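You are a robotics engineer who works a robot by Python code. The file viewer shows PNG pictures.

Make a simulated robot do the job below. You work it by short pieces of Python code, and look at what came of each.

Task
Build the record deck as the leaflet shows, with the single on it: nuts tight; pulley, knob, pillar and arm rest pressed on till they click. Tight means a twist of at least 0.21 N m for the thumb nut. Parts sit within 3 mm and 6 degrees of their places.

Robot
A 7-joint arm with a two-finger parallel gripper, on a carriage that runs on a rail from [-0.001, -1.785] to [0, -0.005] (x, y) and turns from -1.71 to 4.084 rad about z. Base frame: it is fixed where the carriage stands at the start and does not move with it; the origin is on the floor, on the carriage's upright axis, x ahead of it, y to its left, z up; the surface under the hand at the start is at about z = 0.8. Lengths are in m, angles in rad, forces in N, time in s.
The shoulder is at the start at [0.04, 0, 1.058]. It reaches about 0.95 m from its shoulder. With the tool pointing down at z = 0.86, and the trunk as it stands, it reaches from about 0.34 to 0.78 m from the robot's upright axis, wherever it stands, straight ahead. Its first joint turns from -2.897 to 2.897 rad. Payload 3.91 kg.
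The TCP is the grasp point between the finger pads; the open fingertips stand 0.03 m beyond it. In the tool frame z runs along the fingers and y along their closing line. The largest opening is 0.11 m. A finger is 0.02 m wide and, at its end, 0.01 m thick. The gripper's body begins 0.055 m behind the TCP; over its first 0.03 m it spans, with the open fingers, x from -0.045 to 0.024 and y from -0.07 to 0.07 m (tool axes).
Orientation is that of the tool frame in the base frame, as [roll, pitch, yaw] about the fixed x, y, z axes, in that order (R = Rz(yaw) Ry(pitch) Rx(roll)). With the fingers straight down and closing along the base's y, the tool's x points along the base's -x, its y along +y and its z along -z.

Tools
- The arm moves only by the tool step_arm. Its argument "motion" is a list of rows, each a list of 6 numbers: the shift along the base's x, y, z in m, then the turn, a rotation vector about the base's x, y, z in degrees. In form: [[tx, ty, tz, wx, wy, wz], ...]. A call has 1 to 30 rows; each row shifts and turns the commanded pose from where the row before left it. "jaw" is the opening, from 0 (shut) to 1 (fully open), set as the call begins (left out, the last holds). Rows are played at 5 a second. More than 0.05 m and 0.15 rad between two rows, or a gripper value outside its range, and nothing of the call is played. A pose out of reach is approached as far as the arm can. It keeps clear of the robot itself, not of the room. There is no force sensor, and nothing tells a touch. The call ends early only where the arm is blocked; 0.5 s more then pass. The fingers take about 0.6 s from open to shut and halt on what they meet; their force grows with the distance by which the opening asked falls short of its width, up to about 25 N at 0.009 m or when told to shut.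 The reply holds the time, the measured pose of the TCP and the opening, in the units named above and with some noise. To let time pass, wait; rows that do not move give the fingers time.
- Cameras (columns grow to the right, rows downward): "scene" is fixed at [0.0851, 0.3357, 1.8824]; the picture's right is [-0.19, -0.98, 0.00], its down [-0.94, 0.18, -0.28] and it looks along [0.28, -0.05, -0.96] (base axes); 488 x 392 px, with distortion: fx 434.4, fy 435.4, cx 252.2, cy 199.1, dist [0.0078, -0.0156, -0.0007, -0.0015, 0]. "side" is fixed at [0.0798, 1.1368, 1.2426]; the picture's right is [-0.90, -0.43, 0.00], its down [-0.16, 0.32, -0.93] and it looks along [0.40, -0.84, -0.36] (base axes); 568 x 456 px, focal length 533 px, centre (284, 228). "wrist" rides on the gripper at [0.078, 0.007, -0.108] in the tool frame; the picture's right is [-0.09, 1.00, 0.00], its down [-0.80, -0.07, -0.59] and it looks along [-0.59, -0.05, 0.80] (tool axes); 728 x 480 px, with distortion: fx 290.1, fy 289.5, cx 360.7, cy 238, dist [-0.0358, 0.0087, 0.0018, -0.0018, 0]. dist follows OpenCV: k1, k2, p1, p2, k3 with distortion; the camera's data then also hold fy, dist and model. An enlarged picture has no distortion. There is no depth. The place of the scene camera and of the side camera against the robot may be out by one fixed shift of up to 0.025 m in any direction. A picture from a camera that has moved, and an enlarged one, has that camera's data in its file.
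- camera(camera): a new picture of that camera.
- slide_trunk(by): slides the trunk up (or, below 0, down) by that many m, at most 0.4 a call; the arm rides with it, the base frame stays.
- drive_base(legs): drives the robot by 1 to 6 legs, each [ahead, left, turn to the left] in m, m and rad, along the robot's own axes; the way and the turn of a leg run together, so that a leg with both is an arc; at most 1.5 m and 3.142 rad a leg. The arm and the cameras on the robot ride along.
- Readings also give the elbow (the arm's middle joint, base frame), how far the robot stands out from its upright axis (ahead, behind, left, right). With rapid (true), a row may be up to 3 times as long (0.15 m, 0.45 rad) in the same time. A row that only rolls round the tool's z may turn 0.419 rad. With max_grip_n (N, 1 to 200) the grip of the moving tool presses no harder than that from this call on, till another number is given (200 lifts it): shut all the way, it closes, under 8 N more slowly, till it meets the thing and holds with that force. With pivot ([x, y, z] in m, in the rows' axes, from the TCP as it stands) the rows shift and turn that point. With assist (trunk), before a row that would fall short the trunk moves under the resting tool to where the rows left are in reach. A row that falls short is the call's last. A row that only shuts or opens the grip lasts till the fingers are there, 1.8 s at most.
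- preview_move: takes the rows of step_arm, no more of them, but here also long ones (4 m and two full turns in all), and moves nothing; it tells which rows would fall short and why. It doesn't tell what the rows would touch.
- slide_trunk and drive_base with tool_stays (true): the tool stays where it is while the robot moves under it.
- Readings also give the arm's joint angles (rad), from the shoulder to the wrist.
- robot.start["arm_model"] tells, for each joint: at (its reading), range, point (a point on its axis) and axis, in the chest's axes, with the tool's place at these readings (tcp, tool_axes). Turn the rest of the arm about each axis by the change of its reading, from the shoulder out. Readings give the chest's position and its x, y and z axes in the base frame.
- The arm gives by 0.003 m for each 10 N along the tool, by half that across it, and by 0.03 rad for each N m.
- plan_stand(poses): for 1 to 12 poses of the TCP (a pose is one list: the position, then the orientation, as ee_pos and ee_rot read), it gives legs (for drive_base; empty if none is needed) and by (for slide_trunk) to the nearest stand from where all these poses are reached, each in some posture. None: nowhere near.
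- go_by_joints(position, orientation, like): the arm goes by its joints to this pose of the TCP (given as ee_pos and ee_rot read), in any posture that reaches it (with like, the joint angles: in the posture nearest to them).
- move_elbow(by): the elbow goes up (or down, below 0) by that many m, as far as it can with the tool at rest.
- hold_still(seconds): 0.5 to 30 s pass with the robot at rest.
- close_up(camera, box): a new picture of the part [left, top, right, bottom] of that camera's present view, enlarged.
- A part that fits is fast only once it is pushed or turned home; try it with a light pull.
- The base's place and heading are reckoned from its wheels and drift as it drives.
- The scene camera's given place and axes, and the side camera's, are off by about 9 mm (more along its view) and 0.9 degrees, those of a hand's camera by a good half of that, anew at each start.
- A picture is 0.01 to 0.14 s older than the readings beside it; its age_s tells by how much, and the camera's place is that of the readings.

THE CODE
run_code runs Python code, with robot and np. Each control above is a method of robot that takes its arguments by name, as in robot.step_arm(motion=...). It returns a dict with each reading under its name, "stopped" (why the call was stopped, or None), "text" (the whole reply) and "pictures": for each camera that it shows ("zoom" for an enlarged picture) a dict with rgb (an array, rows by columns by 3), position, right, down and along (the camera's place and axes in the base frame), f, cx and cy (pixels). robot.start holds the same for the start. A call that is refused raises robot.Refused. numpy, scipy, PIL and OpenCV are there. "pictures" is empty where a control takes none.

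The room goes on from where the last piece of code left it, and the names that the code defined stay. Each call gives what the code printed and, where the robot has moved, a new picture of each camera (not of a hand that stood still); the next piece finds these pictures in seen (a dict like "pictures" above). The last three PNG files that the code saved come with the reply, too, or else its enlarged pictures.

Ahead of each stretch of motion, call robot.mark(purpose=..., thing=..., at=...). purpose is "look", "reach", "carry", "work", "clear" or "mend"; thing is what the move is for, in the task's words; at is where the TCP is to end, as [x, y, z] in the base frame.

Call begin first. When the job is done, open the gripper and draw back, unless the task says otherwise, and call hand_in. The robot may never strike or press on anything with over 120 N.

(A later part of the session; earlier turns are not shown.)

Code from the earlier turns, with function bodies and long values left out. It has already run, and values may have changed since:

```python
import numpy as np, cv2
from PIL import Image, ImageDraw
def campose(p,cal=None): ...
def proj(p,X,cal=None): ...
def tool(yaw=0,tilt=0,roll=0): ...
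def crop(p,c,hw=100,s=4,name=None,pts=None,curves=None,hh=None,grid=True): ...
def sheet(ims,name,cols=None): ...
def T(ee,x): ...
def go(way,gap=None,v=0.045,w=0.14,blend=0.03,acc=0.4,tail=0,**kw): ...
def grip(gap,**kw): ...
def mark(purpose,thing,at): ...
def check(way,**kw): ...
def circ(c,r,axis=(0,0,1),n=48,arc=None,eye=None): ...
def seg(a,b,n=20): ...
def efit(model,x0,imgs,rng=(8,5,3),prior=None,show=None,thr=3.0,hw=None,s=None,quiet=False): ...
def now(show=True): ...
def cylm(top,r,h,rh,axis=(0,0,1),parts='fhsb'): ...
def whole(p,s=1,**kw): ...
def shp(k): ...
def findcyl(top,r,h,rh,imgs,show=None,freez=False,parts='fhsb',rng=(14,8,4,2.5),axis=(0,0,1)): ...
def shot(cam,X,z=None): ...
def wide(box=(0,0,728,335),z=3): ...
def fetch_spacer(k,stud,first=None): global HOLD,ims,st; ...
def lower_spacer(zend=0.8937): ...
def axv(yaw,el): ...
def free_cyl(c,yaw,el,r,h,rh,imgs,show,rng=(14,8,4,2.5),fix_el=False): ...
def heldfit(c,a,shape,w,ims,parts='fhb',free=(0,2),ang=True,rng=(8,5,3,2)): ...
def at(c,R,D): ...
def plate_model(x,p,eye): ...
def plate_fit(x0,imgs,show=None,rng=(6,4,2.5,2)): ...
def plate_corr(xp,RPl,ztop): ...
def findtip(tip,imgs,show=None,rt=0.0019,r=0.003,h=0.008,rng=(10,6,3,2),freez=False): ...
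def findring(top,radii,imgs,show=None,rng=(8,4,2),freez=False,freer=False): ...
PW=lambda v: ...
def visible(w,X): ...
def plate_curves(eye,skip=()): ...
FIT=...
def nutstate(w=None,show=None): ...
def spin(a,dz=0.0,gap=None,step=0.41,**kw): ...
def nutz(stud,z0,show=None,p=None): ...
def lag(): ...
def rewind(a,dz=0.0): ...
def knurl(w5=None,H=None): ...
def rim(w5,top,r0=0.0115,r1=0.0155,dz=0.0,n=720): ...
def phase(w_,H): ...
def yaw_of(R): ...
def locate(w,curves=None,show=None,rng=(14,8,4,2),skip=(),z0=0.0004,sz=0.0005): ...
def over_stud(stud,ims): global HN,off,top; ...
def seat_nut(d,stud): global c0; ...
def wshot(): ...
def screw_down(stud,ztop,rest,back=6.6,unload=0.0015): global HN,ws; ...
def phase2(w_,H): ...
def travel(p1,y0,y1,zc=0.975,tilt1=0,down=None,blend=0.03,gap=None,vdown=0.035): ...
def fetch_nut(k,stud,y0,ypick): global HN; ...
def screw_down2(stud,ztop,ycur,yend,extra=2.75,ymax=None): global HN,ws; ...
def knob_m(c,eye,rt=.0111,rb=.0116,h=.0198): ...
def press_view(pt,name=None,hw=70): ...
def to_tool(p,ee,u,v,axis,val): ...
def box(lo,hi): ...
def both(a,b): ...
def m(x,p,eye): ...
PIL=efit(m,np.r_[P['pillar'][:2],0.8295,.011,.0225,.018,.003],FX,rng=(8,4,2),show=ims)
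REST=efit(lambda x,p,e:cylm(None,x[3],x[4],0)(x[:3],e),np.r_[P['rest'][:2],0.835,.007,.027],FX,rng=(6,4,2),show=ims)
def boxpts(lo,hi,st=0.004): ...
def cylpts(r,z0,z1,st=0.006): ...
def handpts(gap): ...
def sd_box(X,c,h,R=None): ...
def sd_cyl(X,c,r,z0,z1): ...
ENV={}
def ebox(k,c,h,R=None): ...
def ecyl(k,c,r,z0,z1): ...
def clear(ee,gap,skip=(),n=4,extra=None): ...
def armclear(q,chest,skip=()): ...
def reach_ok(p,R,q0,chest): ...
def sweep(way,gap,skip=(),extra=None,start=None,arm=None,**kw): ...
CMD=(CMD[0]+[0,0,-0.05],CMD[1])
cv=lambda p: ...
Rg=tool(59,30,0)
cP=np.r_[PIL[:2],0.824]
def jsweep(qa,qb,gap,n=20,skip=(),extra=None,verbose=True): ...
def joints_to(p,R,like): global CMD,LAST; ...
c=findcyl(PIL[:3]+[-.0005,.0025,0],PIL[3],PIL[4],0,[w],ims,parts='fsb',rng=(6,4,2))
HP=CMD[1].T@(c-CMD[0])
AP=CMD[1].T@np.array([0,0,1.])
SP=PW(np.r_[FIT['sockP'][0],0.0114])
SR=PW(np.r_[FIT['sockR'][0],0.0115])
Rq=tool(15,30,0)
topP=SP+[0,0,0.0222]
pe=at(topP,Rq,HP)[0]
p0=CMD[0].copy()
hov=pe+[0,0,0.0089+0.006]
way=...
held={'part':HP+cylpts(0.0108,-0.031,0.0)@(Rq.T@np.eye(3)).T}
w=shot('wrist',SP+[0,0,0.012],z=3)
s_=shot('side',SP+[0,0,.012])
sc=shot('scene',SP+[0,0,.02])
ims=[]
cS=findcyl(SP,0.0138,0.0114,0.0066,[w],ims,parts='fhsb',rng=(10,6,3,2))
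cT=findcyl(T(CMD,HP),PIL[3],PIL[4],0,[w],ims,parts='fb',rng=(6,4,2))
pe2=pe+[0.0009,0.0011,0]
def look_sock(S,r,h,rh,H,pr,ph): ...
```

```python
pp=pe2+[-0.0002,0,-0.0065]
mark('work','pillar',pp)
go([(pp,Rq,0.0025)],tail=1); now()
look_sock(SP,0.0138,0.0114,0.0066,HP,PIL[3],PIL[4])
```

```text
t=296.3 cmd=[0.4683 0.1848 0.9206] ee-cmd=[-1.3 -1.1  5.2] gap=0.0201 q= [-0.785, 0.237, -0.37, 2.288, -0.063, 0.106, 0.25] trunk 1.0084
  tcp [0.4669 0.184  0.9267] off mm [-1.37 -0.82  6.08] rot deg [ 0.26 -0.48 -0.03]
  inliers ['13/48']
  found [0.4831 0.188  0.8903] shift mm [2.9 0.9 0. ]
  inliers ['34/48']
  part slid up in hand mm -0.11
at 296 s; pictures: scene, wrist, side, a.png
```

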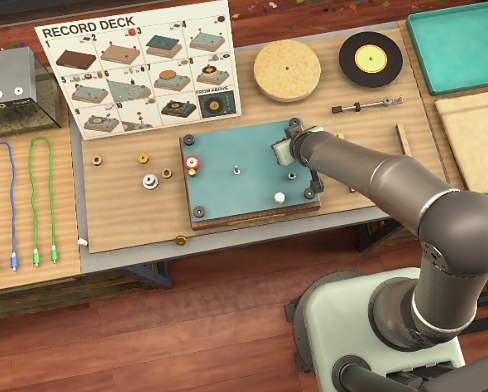

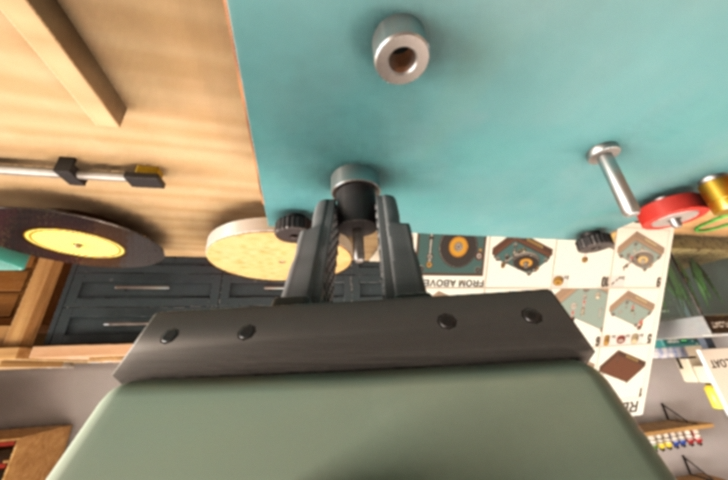

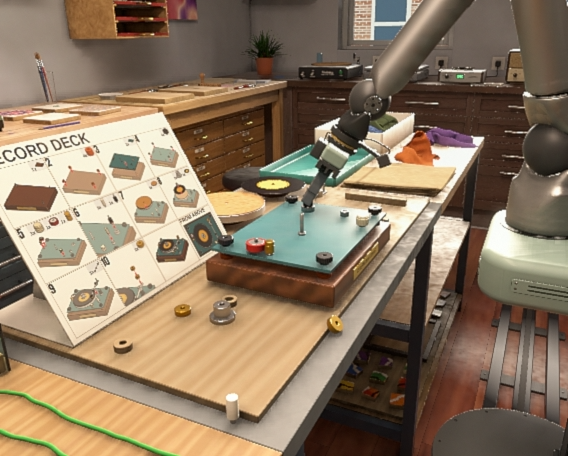

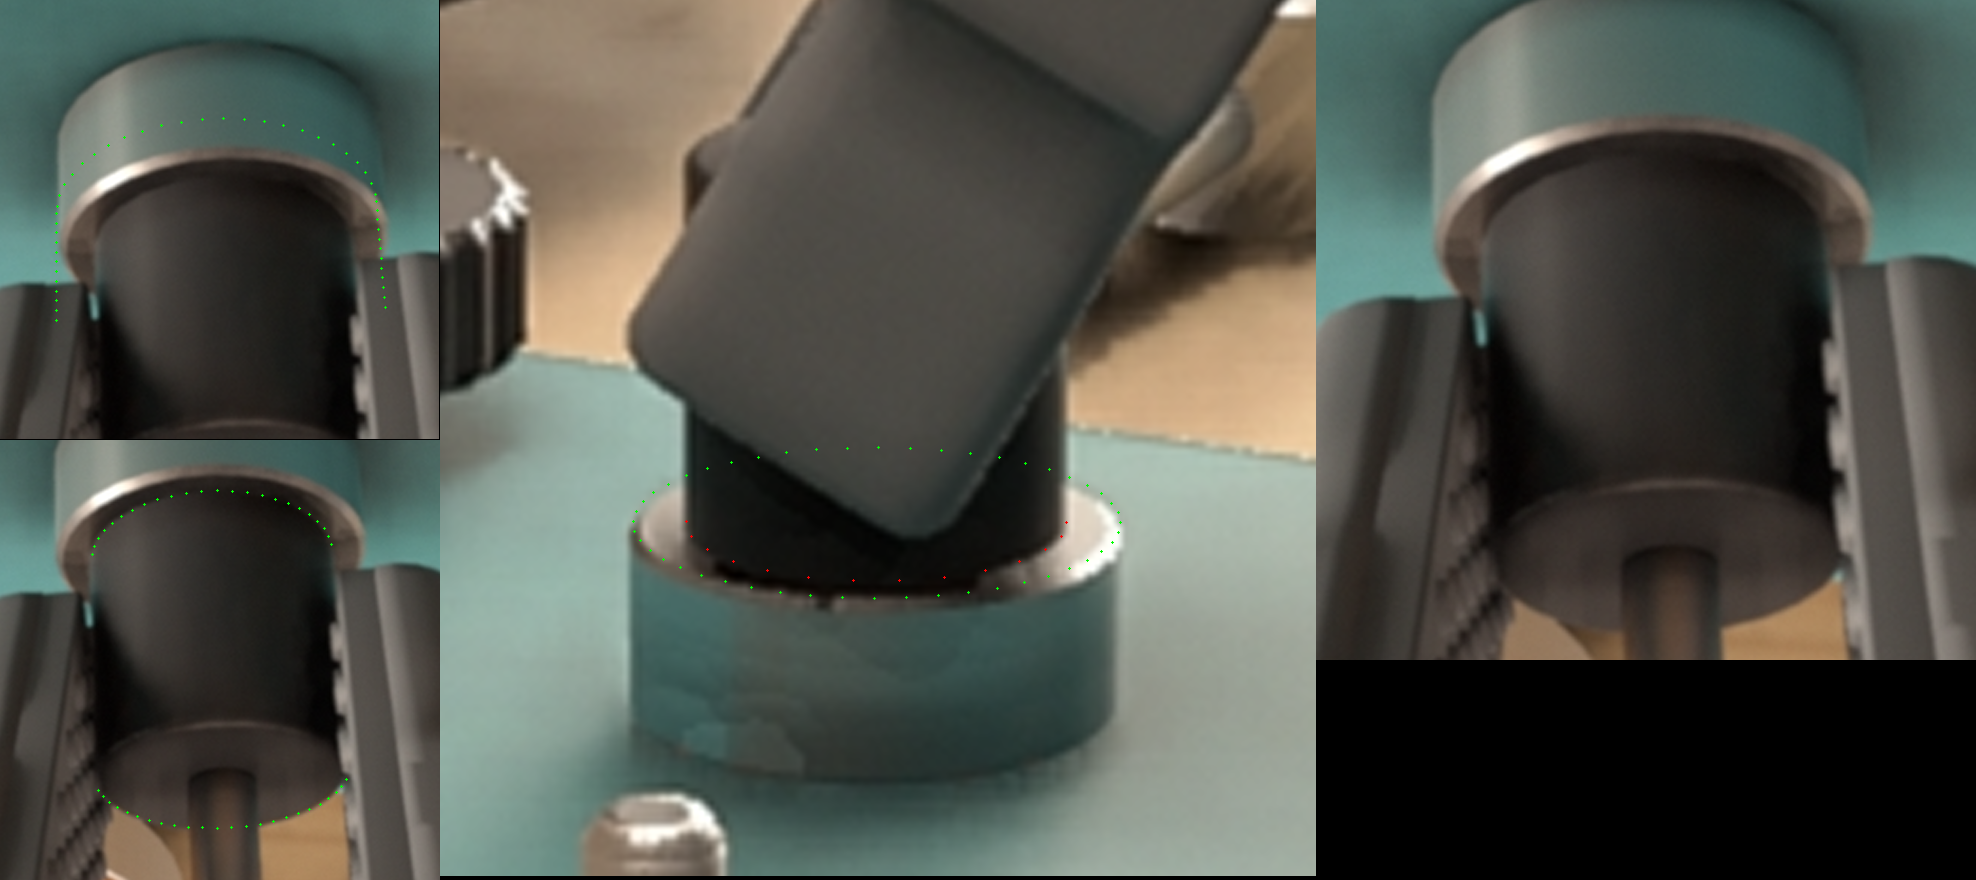

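```python
pp=pe2+[-0.0002,0,0.0012]
mark('work','pillar',pp)
go([(pp,Rq,0.003)],tail=1); now()
look_sock(SP,0.0138,0.0114,0.0066,HP,PIL[3],PIL[4])
```

```text
t=297.2 cmd=[0.4683 0.1848 0.9283] ee-cmd=[-1.1 -1.  -2.4] gap=0.0204 q= [-0.784, 0.234, -0.368, 2.286, -0.065, 0.119, 0.25] trunk 1.0085
  tcp [0.4667 0.1847 0.9271] off mm [-1.52 -0.08 -1.22] rot deg [ 0.08 -0.14  0.02]
  inliers ['28/48']
  found [0.4824 0.188  0.8903] shift mm [2.19 0.93 0.  ]
  inliers ['36/48']
  part slid up in hand mm -0.12
at 297 s; pictures: scene, wrist, side, a.png
```

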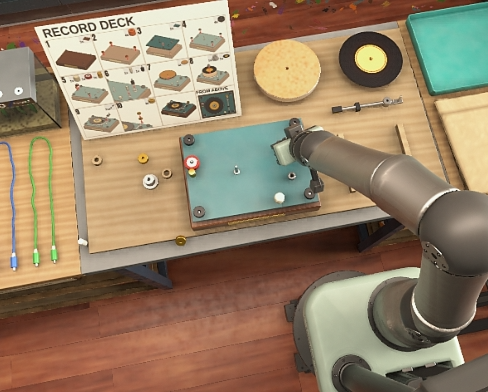

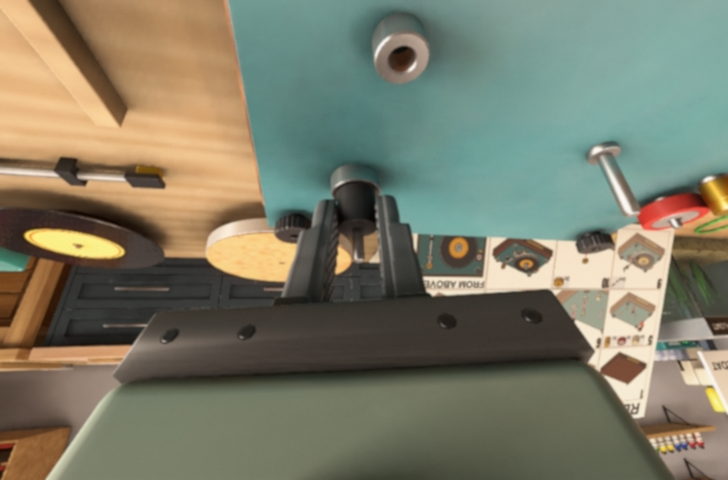

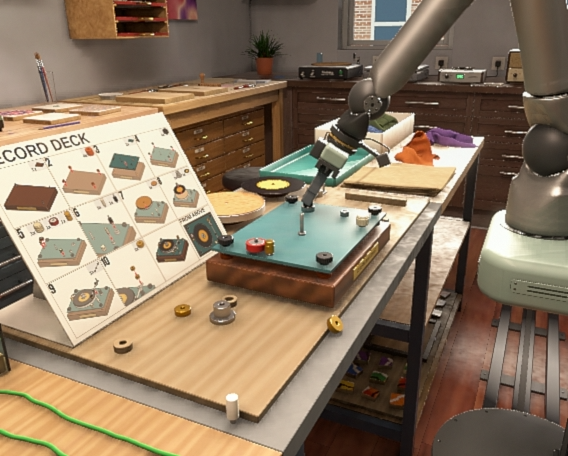

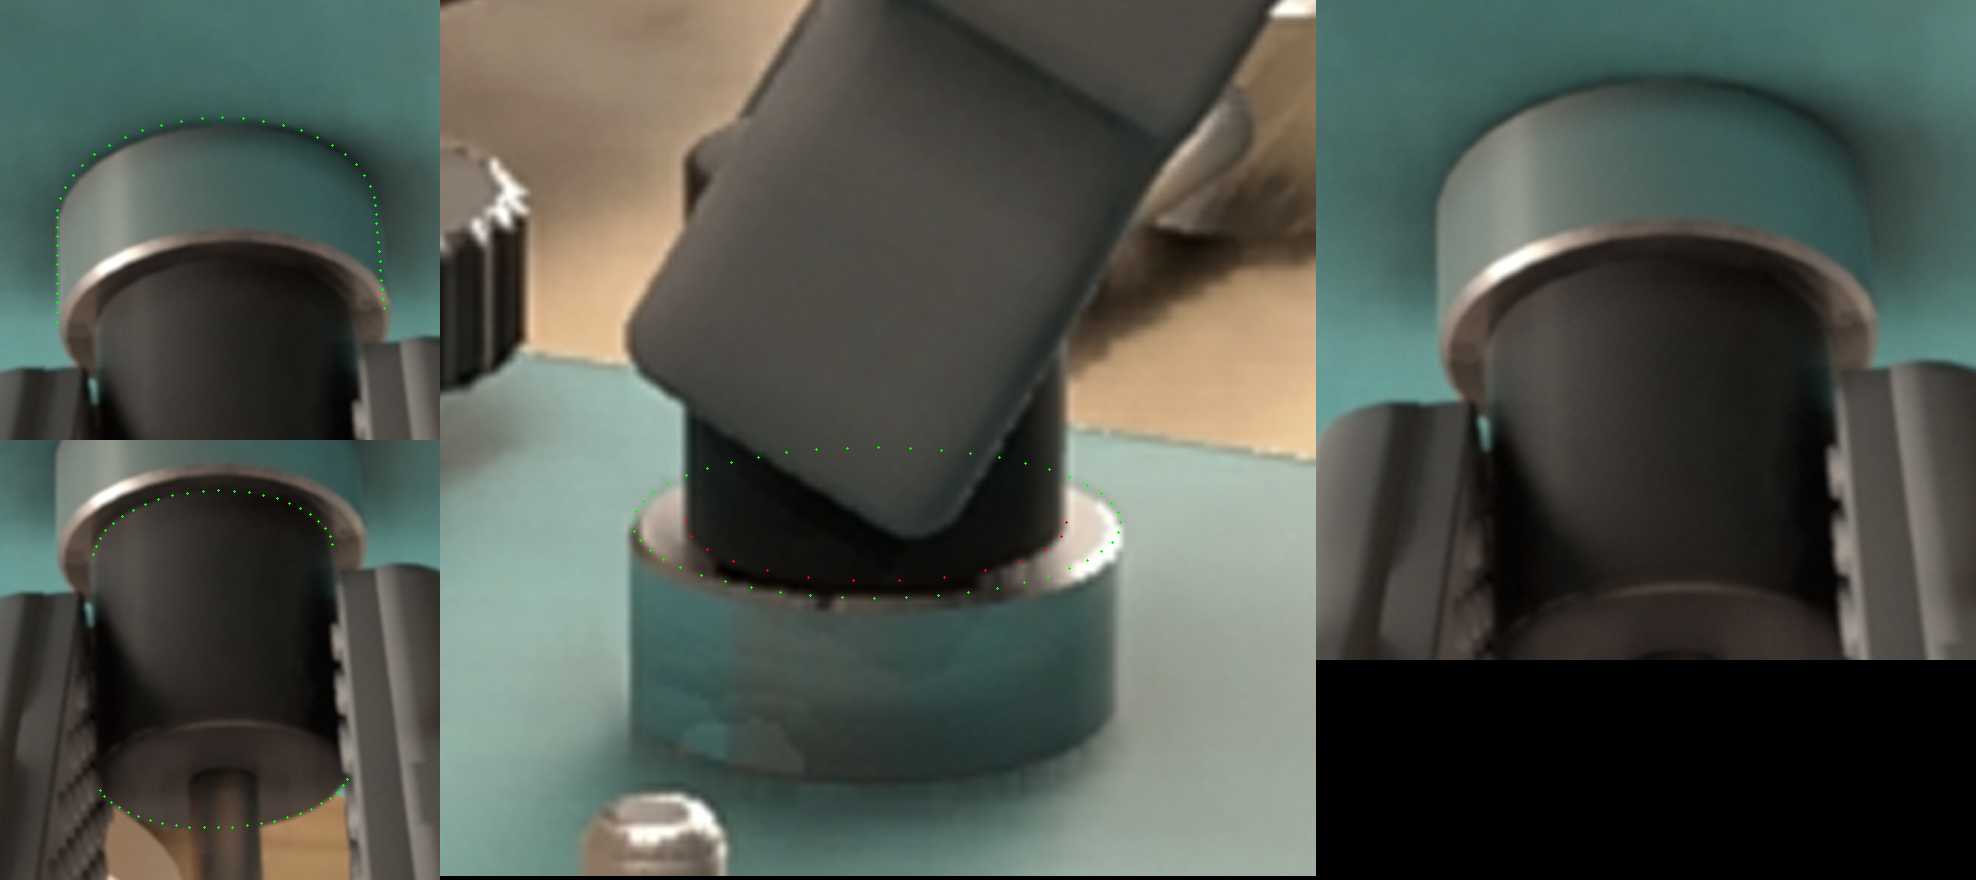

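```python
WP=wide(); WP['ee_cmd']=(CMD[0].copy(),CMD[1].copy())
ecyl('pillar',SP,0.0108,0.89,0.9125); ecyl('pillarpin',SP,0.003,0.9125,0.930)
Rr=tool(66,20,0); DR=np.array([0,0,0.0215]); cR=np.array([0.3493,0.7183,0.826]); pr_=at(cR,Rr,DR)[0]
p0=CMD[0].copy(); pre=pr_-Rr[:,2]*0.035
way=[(p0-Rq[:,2]*0.025+[0,0,0.025],Rq,0.025),(np.array([0.43,0.27,0.985]),tool(25,27,0)),(np.r_[pre[:2]-[0.0,0.05],0.965],tool(62,20,0)),(pre,Rr,0.03)]
check(way,blend=[0.02,0.06,0.05]); sweep(way,0.032,blend=[0.02,0.06,0.05]); print(clear((pr_,Rr),0.03))
whole(WP,s=0.85,grid=False,name='b.png')
```

```text
17 rows: every row is in reach
17 rows; least room [(4.3, 'f-', 'pillar'), (6.1, 'f+', 'pillar'), (11.2, 'f-', 'pillarpin'), (13.9, 'f+', 'pillarpin'), (14.1, 'f-', 'sockP')]
[(3.5, 'f-', 'board'), (6.7, 'f-', 'rest'), (9.3, 'f+', 'rest'), (12.1, 'f+', 'board')]
at 297 s; pictures: scene, wrist, side, b.png
```

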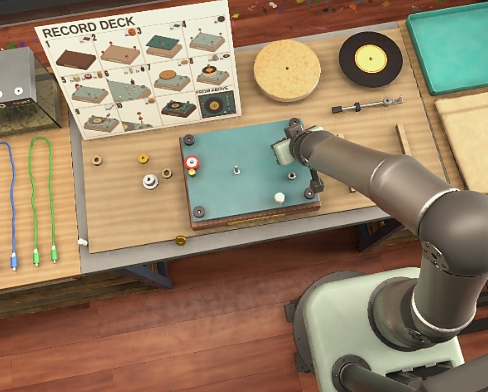

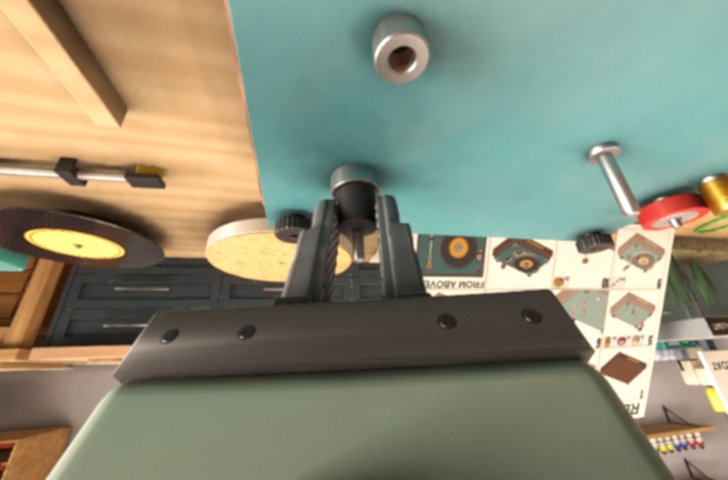

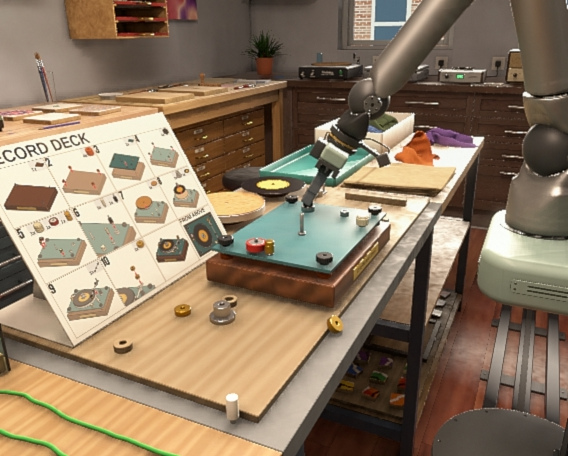

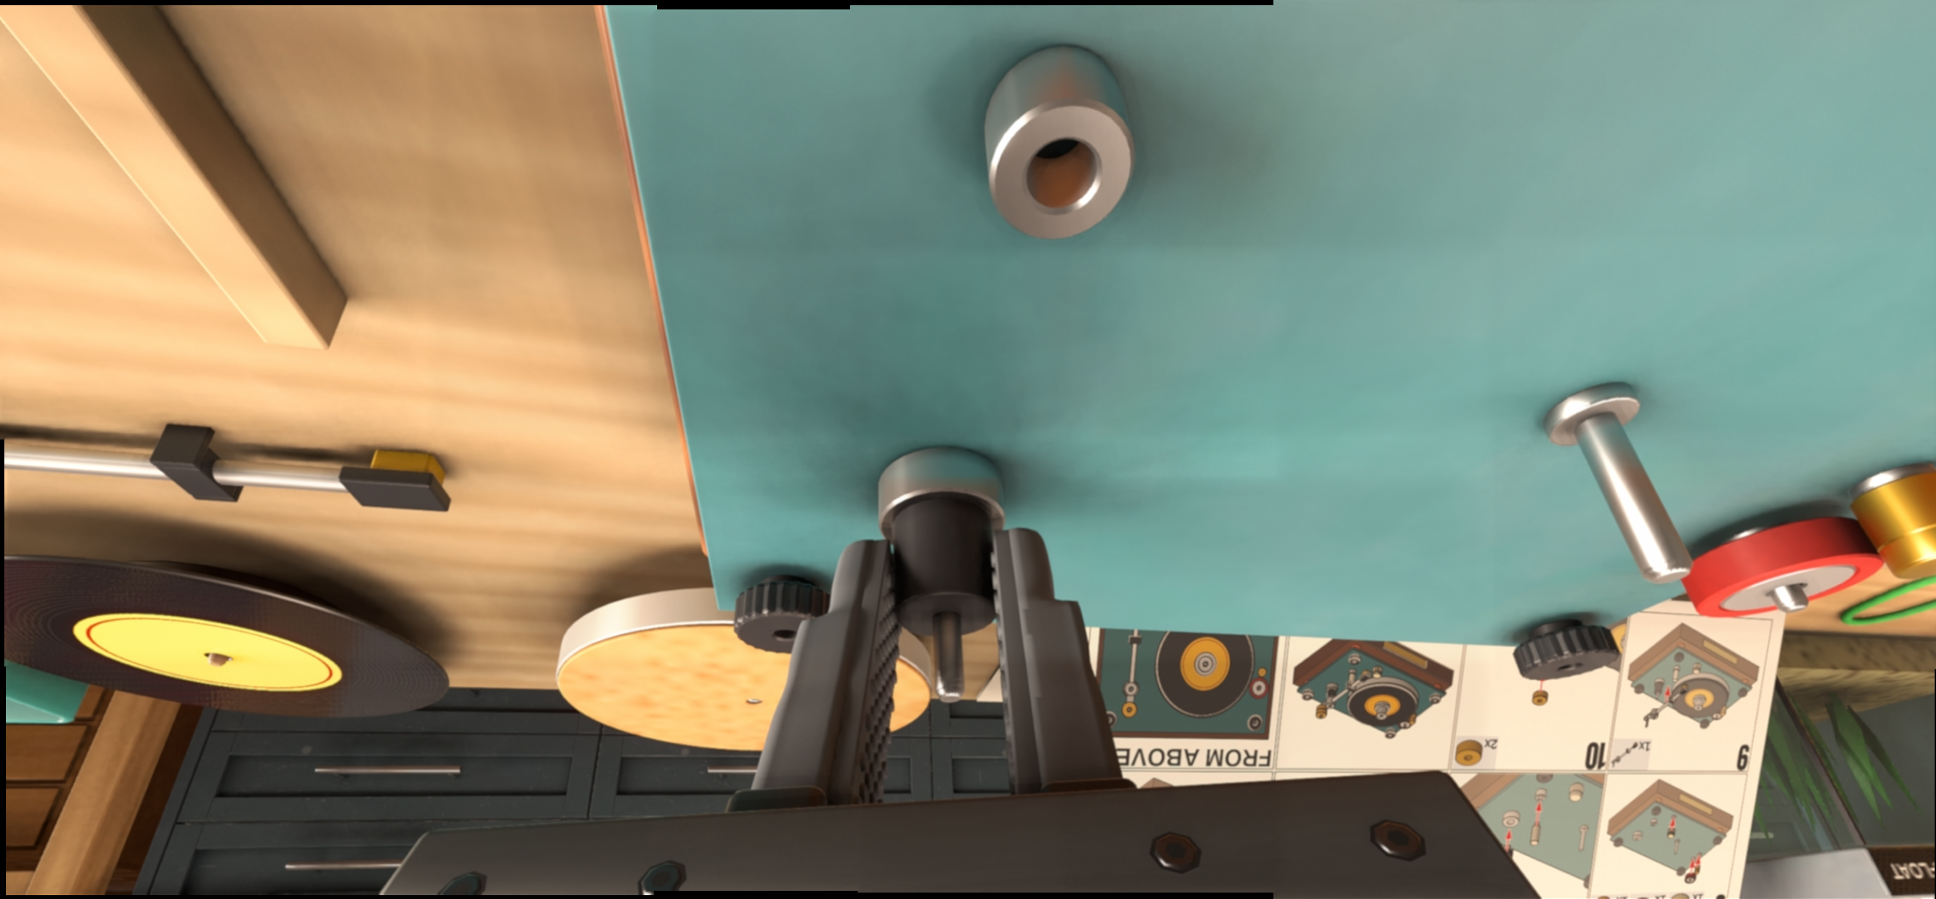

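```python
mark('clear','pillar',way[0][0])
grip(0.031)
mark('reach','arm rest',pr_)
go(way,blend=[0.02,0.06,0.05]); now()
w=shot('wrist',cR,z=3); s_=shot('side',cR); ims=[]
c=findcyl(np.r_[cR[:2],REST[2]],REST[3],REST[4],0,[w],ims,parts='fs')
c2=findcyl(REST[:3],REST[3],REST[4],0,[s_],ims,parts='fsb',rng=(5,3,2))
s2=shot('side',SP+[0,0,.02]); ims.append(crop(s2,proj(s2,SP+[0,0,.015]),hw=110,s=2,grid=False))
sheet(ims,'a.png')
```

```text
t=297.8 cmd=[0.4683 0.1848 0.9283] ee-cmd=[ 0.1 -2.2 -0.4] gap=0.0314 q= [-0.785, 0.232, -0.37, 2.285, -0.065, 0.12, 0.25] trunk 1.0088
t=301.7 cmd=[0.3414 0.7006 0.8791] ee-cmd=[-0.  -0.  -1.3] gap=0.0314 q= [-1.155, 1.031, 0.024, 0.922, -0.033, 0.843, 0.033] trunk 1.0074
  tcp [0.3409 0.701  0.8783] off mm [-0.5   0.38 -0.79] rot deg [-0.15  0.04 -0.15]
  inliers ['42/48']
  found [0.3483 0.7185 0.8353] shift mm [-1.01  0.22  0.  ]
  inliers ['72/72']
  found [0.3497 0.716  0.8353] shift mm [0.01 0.01 0.  ]
at 302 s; pictures: scene, wrist, side, a.png
```

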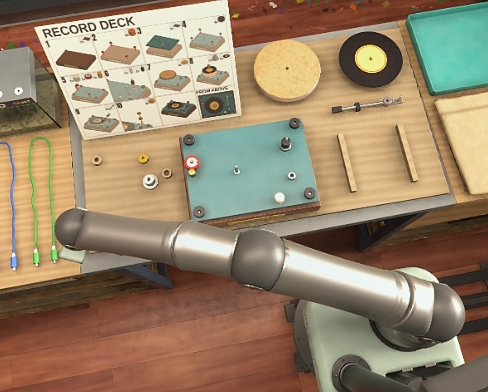

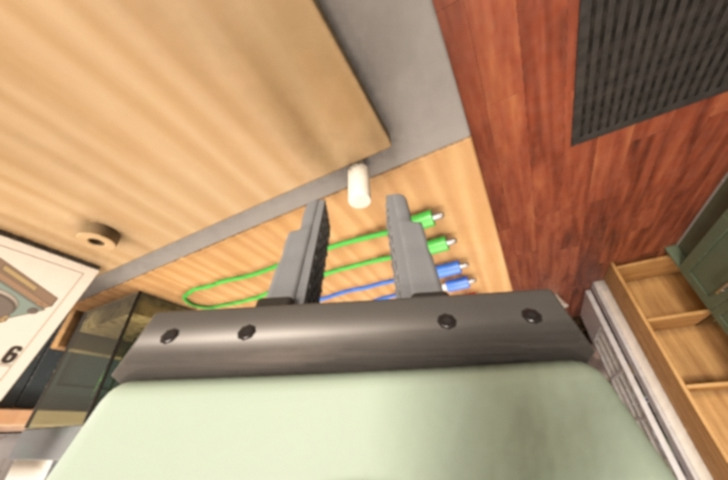

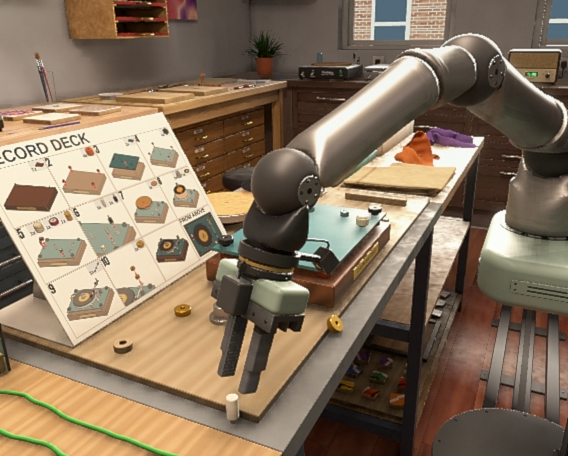

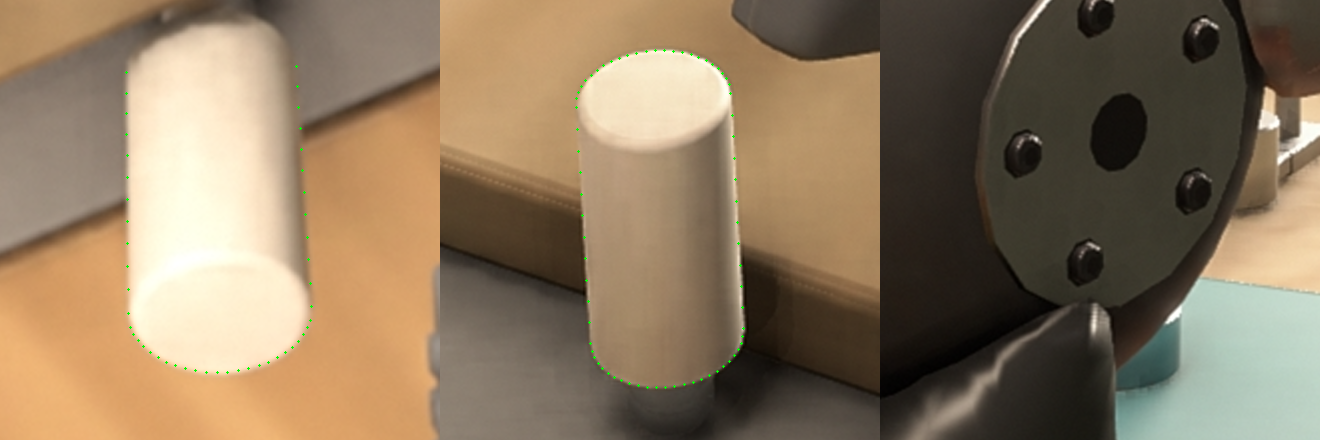

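```python
cR=np.array([0.3485,0.7185,0.826]); pr_=at(cR,Rr,DR)[0]
go([(pr_,Rr,0.012)])
w=shot('wrist',cR,z=3); ims=[]
c=findcyl(np.r_[cR[:2],REST[2]],REST[3],REST[4],0,[w],ims,parts='fs'); H_=CMD[1].T@(c-CMD[0]); print(H_)
if abs(H_[1])<0.0012:
    grip(0)
    w=shot('wrist',cR,z=3)
    c=findcyl(c,REST[3],REST[4],0,[w],ims,parts='fb',rng=(6,4,2)); HR=CMD[1].T@(c-CMD[0]); print('top in hand',HR)
s_=shot('side',cR); ims.append(crop(s_,proj(s_,REST[:3]-[0,0,.015]),hw=110,s=2,grid=False,curves=[proj(s_,seg(REST[:3]-[0,0,.035],REST[:3]))]))
sheet(ims,'a.png')
```

```text
t=302.9 cmd=[0.3455 0.7118 0.8462] ee-cmd=[-0.5 -0.3 -0.7] gap=0.0314 q= [-1.157, 1.114, 0.024, 0.85, -0.037, 0.831, 0.035] trunk 1.0074
  inliers ['38/48']
  found [0.3486 0.718  0.8353] shift mm [ 0.13 -0.45  0.  ]
[-0.0028 -0.0003  0.0126]
t=303.4 cmd=[0.3455 0.7118 0.8462] ee-cmd=[-0.5 -0.2 -0.7] gap=0.0126 q= [-1.157, 1.114, 0.024, 0.85, -0.037, 0.831, 0.035] trunk 1.0074
  inliers ['31/48']
  found [0.3486 0.7185 0.8353] shift mm [-0.04  0.41  0.  ]
top in hand [-0.0032 -0.0001  0.0127]
at 303 s; pictures: scene, wrist, side, a.png
```

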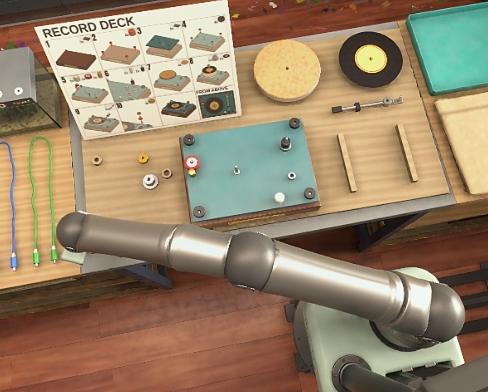

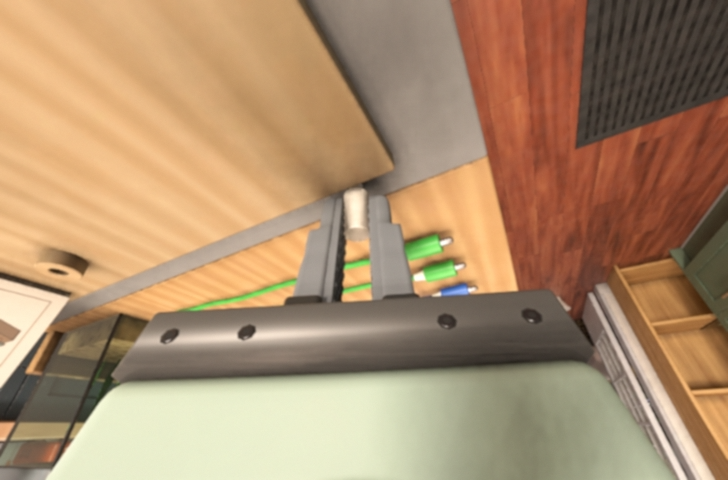

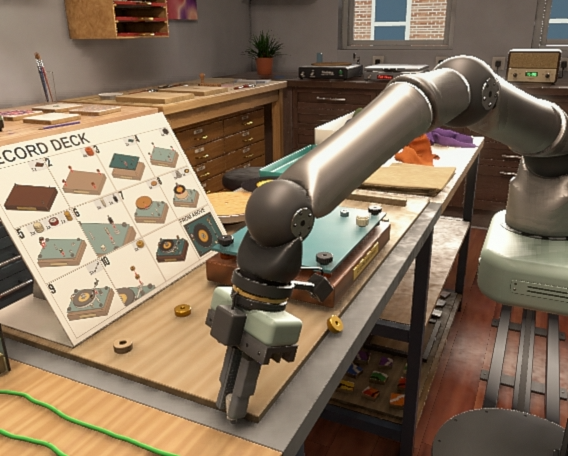

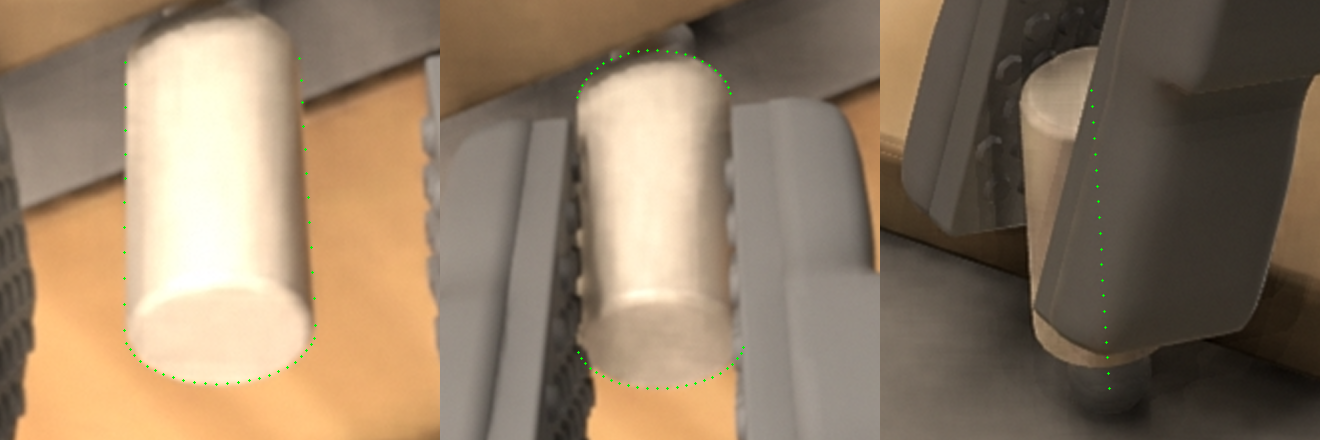

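```python
Rq=tool(10,20,0)
topR=SR+[0,0,REST[4]]
pe=at(topR,Rq,HR)[0]; p0=CMD[0].copy()
hov=pe+[0,0,0.0089+0.006]
way=[(p0+[0,0.001,0.03],Rr,0.02),(np.r_[p0[:2]+[0,-0.06],0.975],tool(60,20,0)),(np.r_[hov[:2]+[0,0.03],0.98],tool(14,20,0)),(hov,Rq,0.025)]
held={'part':HR+cylpts(0.007,-0.0357,0.0)@Rq}
del ENV['rest']
check(way,blend=[0.015,0.06,0.03]); sweep(way,0.0126,extra=held,skip=(('part','table'),('part','board')),blend=[0.015,0.06,0.03])
mark('carry','arm rest',pe)
go(way,blend=[0.015,0.06,0.03]); now()
w=shot('wrist',SR+[0,0,0.012],z=3); s_=shot('side',SR+[0,0,.012])
ims=[]
cS=findcyl(SR,0.0087,0.0115,0.0045,[w],ims,parts='hsb',rng=(10,6,3,2))
cT=findcyl(T(CMD,HR),REST[3],REST[4],0,[w],ims,parts='fb',rng=(6,4,2))
print('need',np.round((cS-cT)*1e3,2))
ims.append(crop(s_,proj(s_,SR+[0,0,.008]),hw=73,s=6,grid=False,curves=[proj(s_,seg(SR,SR+[0,0,.055]))]))
W=Image.new('RGB',(440+876,880)); W.paste(ims[0],(0,0)); W.paste(ims[1],(0,440)); W.paste(ims[2],(440,0)); W.save('a.png')
```

```text
17 rows: every row is in reach
17 rows; least room [(6.1, 'part', 'sockR'), (10.1, 'f-', 'board'), (13.2, 'f+', 'board'), (17.6, 'part', 'plate'), (21.2, 'f+', 'sockR')]
t=307.4 cmd=[0.3934 0.187  0.9431] ee-cmd=[-0.9  0.1  0.7] gap=0.0126 q= [-0.97, 0.093, -0.436, 2.347, -0.222, 0.394, 0.56] trunk 1.0092
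  tcp [0.3913 0.1852 0.9446] off mm [-2.1  -1.86  1.51] rot deg [-0.09  0.13  0.02]
  inliers ['39/72']
  found [0.401  0.1896 0.8904] shift mm [0.32 1.37 0.  ]
  inliers ['40/48']
  found [0.4007 0.1881 0.9322] shift mm [ 0.06 -0.09  0.  ]
need [  0.26   1.46 -41.82]
at 307 s; pictures: scene, wrist, side, a.png
```

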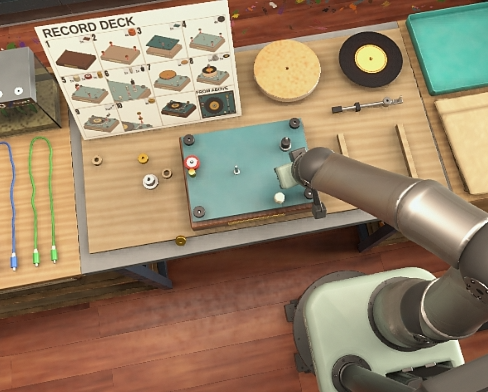

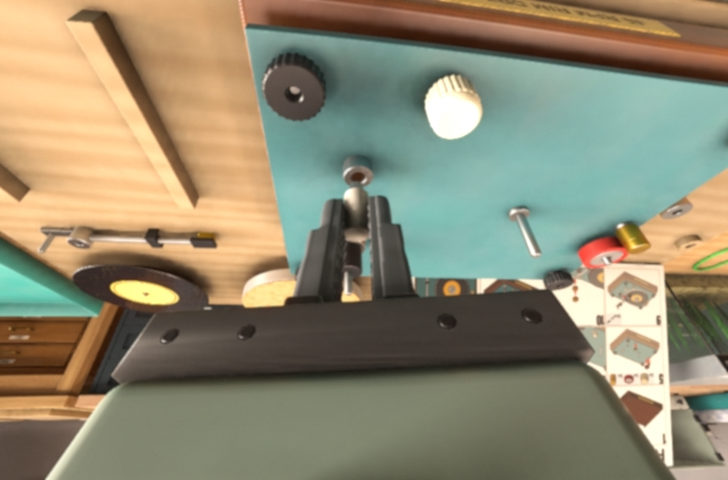

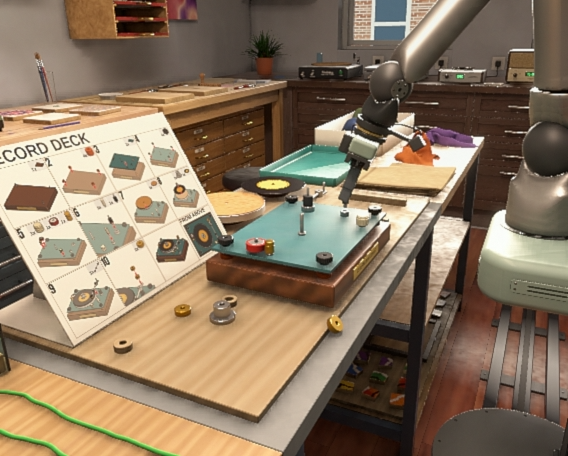

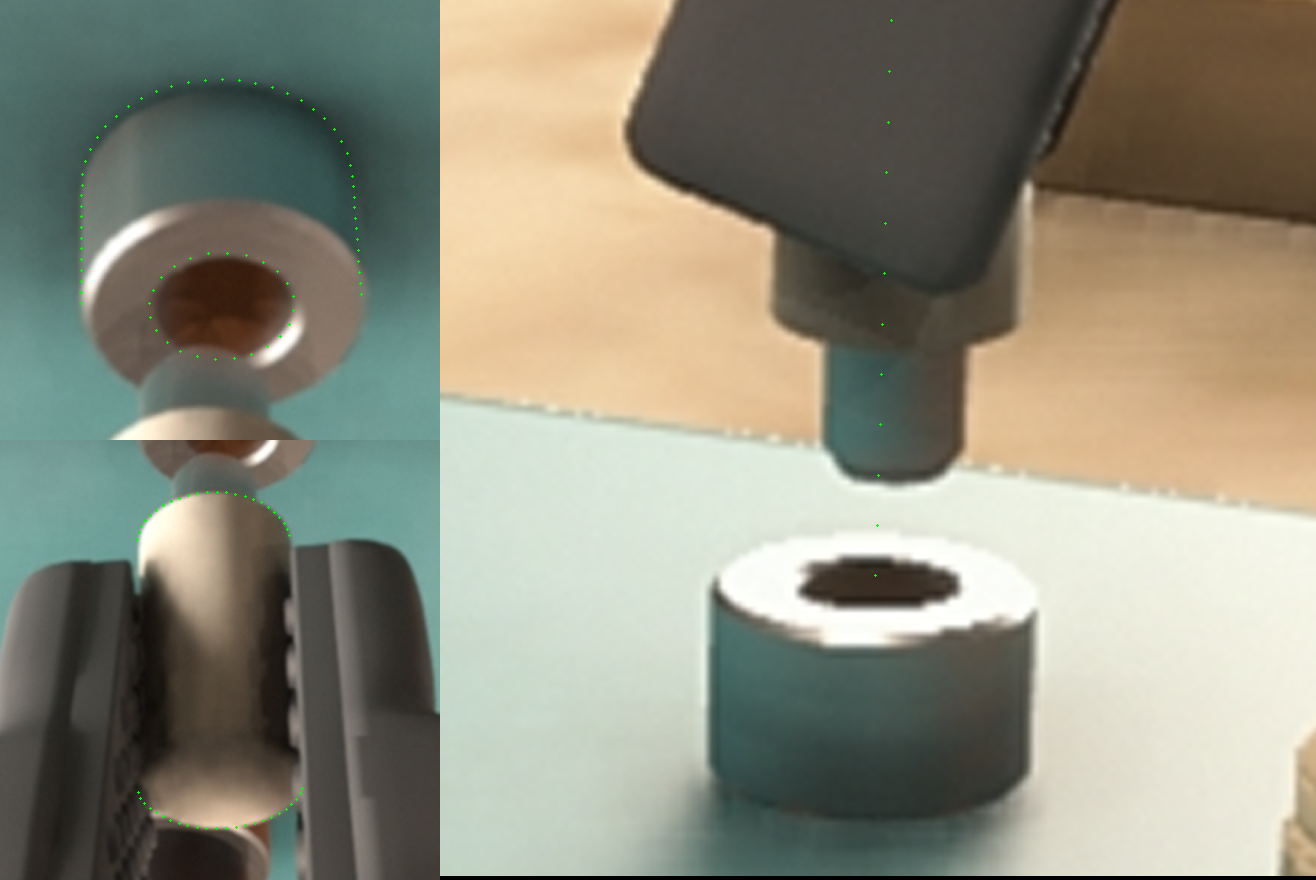

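```python
pe2=pe+[0.0002,0.0012,0]
go([(pe2+[0,0,0.011],Rq,0.004),(pe2,Rq,0.004)],blend=0.002); now()
look_sock(SR,0.0087,0.0115,0.0045,HR,REST[3],REST[4])
```

```text
t=308.5 cmd=[0.3936 0.1882 0.9282] ee-cmd=[-0.6 -0.8  0.1] gap=0.0126 q= [-0.962, 0.131, -0.429, 2.36, -0.208, 0.346, 0.555] trunk 1.0091
  tcp [0.3926 0.1881 0.9277] off mm [-1.   -0.16 -0.51] rot deg [-0.2   0.13  0.04]
  inliers ['34/48']
  found [0.4018 0.1891 0.8904] shift mm [1.15 0.89 0.  ]
  inliers ['34/48']
  part slid up in hand mm -0.01
at 309 s; pictures: scene, wrist, side, a.png
```

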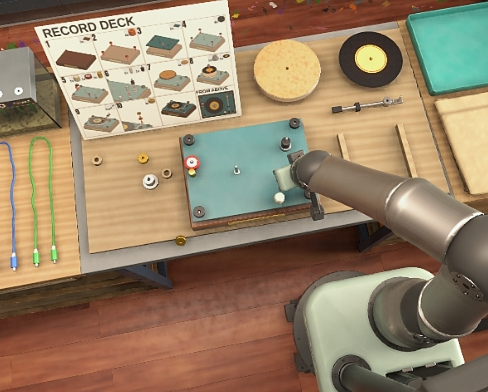

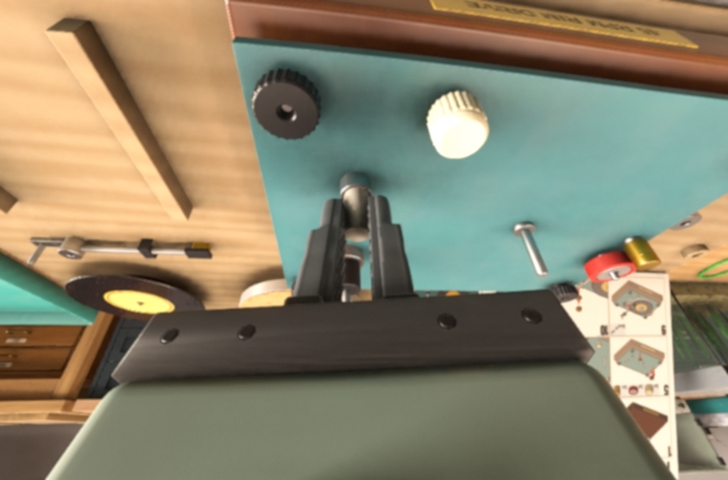

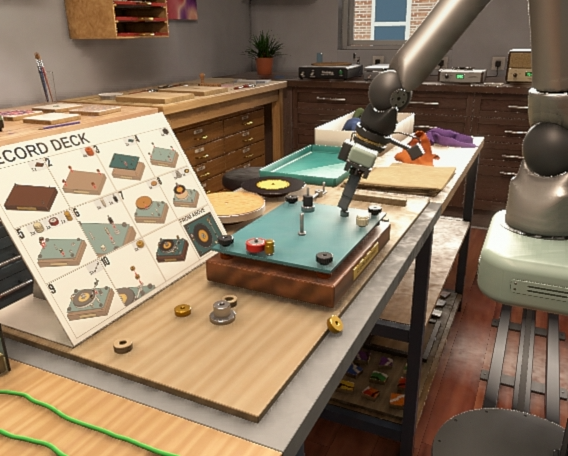

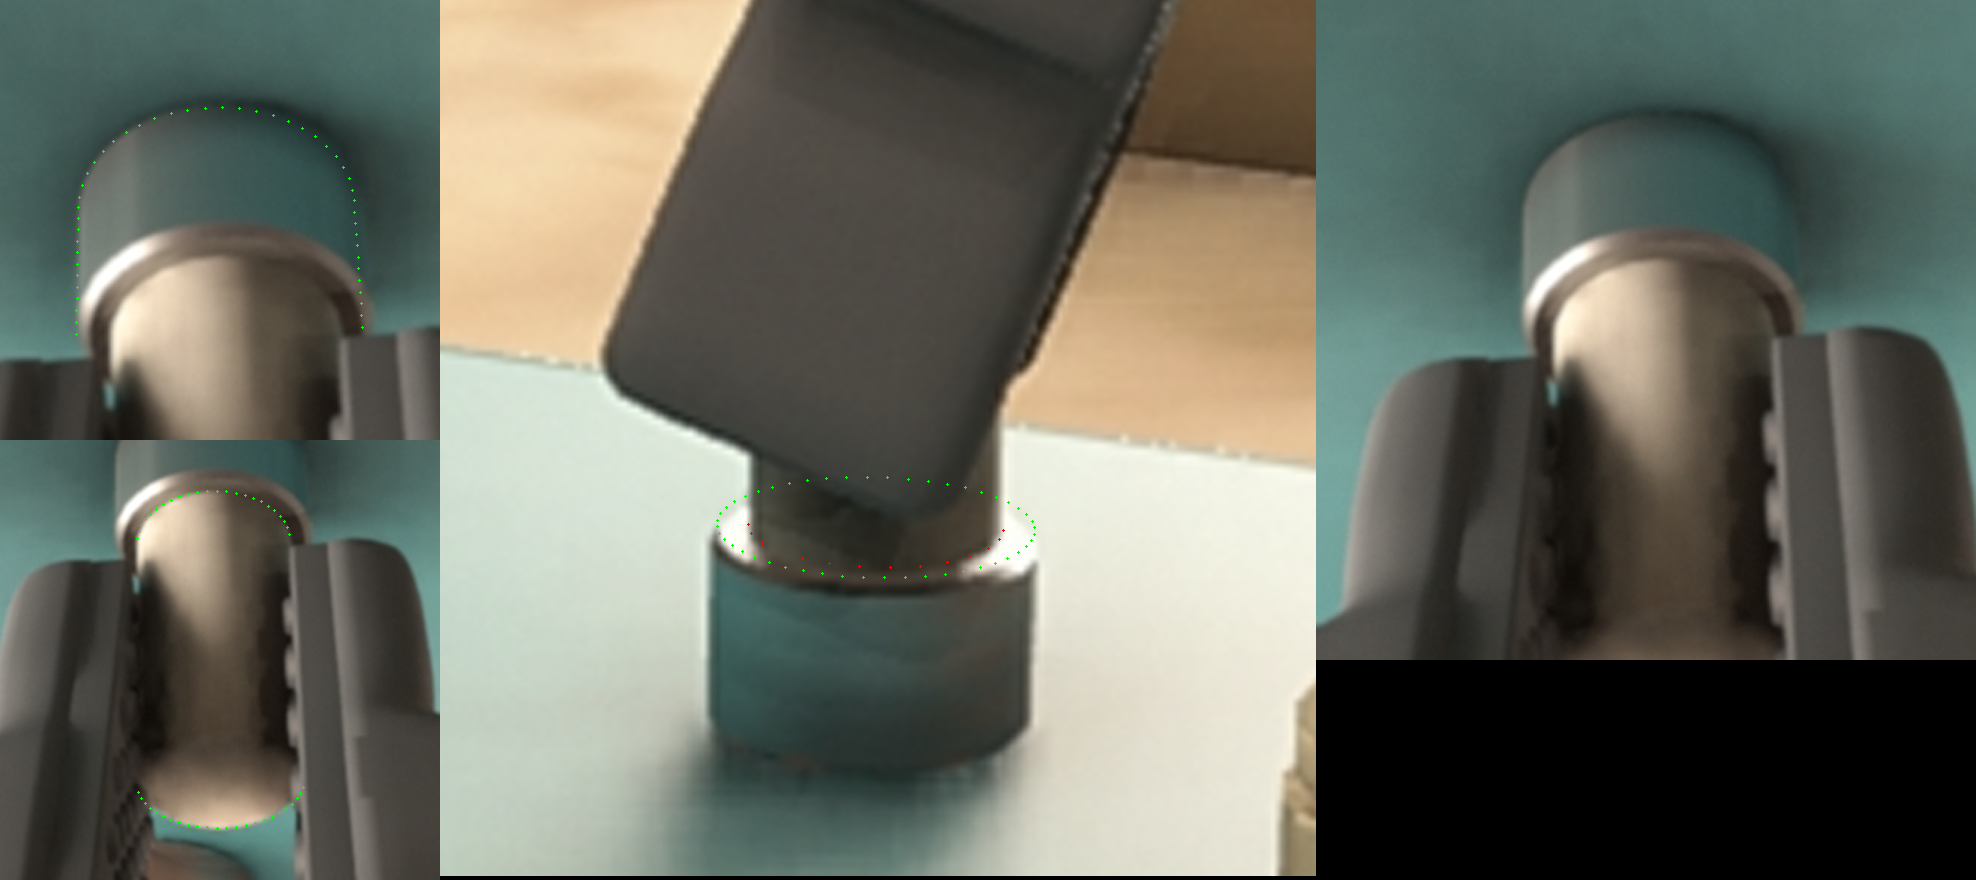

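```python
pp=pe2+[0,0,-0.0057]
mark('work','arm rest',pp)
go([(pp,Rq,0.0025)],tail=1); now()
s1=shot('side',SR+[0,0,.008]); w1_=shot('wrist',T(CMD,HR)-[0,0,.02],z=3)
pp=pe2+[0,0,0.0019]
mark('work','arm rest',pp)
go([(pp,Rq,0.003)],tail=1); now()
s2=shot('side',SR+[0,0,.008]); w2_=shot('wrist',T(CMD,HR)-[0,0,.02],z=3)
f=lambda s_:crop(s_,proj(s_,SR+[0,0,.005]),hw=55,s=4.5,grid=False,curves=[proj(s_,circ(SR,.0087))])
g=lambda w:crop(w,proj(w,T(CMD,HR)-[0,0,.022]) if w is w2_ else proj(w2_,T(CMD,HR)-[0,0,.022]),hw=99,s=2.5,grid=False)
sheet([f(s1),f(s2),g(w1_),g(w2_)],'a.png')
```

```text
t=309.4 cmd=[0.3936 0.1882 0.9225] ee-cmd=[-0.7 -0.8  5.7] gap=0.0126 q= [-0.962, 0.134, -0.429, 2.358, -0.208, 0.344, 0.555] trunk 1.0084
  tcp [0.3925 0.1881 0.9276] off mm [-1.1  -0.1   5.14] rot deg [-0.2   0.06  0.02]
t=310.3 cmd=[0.3936 0.1882 0.9301] ee-cmd=[-0.6 -0.8 -1.8] gap=0.0126 q= [-0.96, 0.129, -0.428, 2.36, -0.208, 0.347, 0.555] trunk 1.0083
  tcp [0.3926 0.188  0.9277] off mm [-0.96 -0.18 -2.39] rot deg [-0.21  0.17  0.03]
at 310 s; pictures: scene, wrist, side, a.png
```

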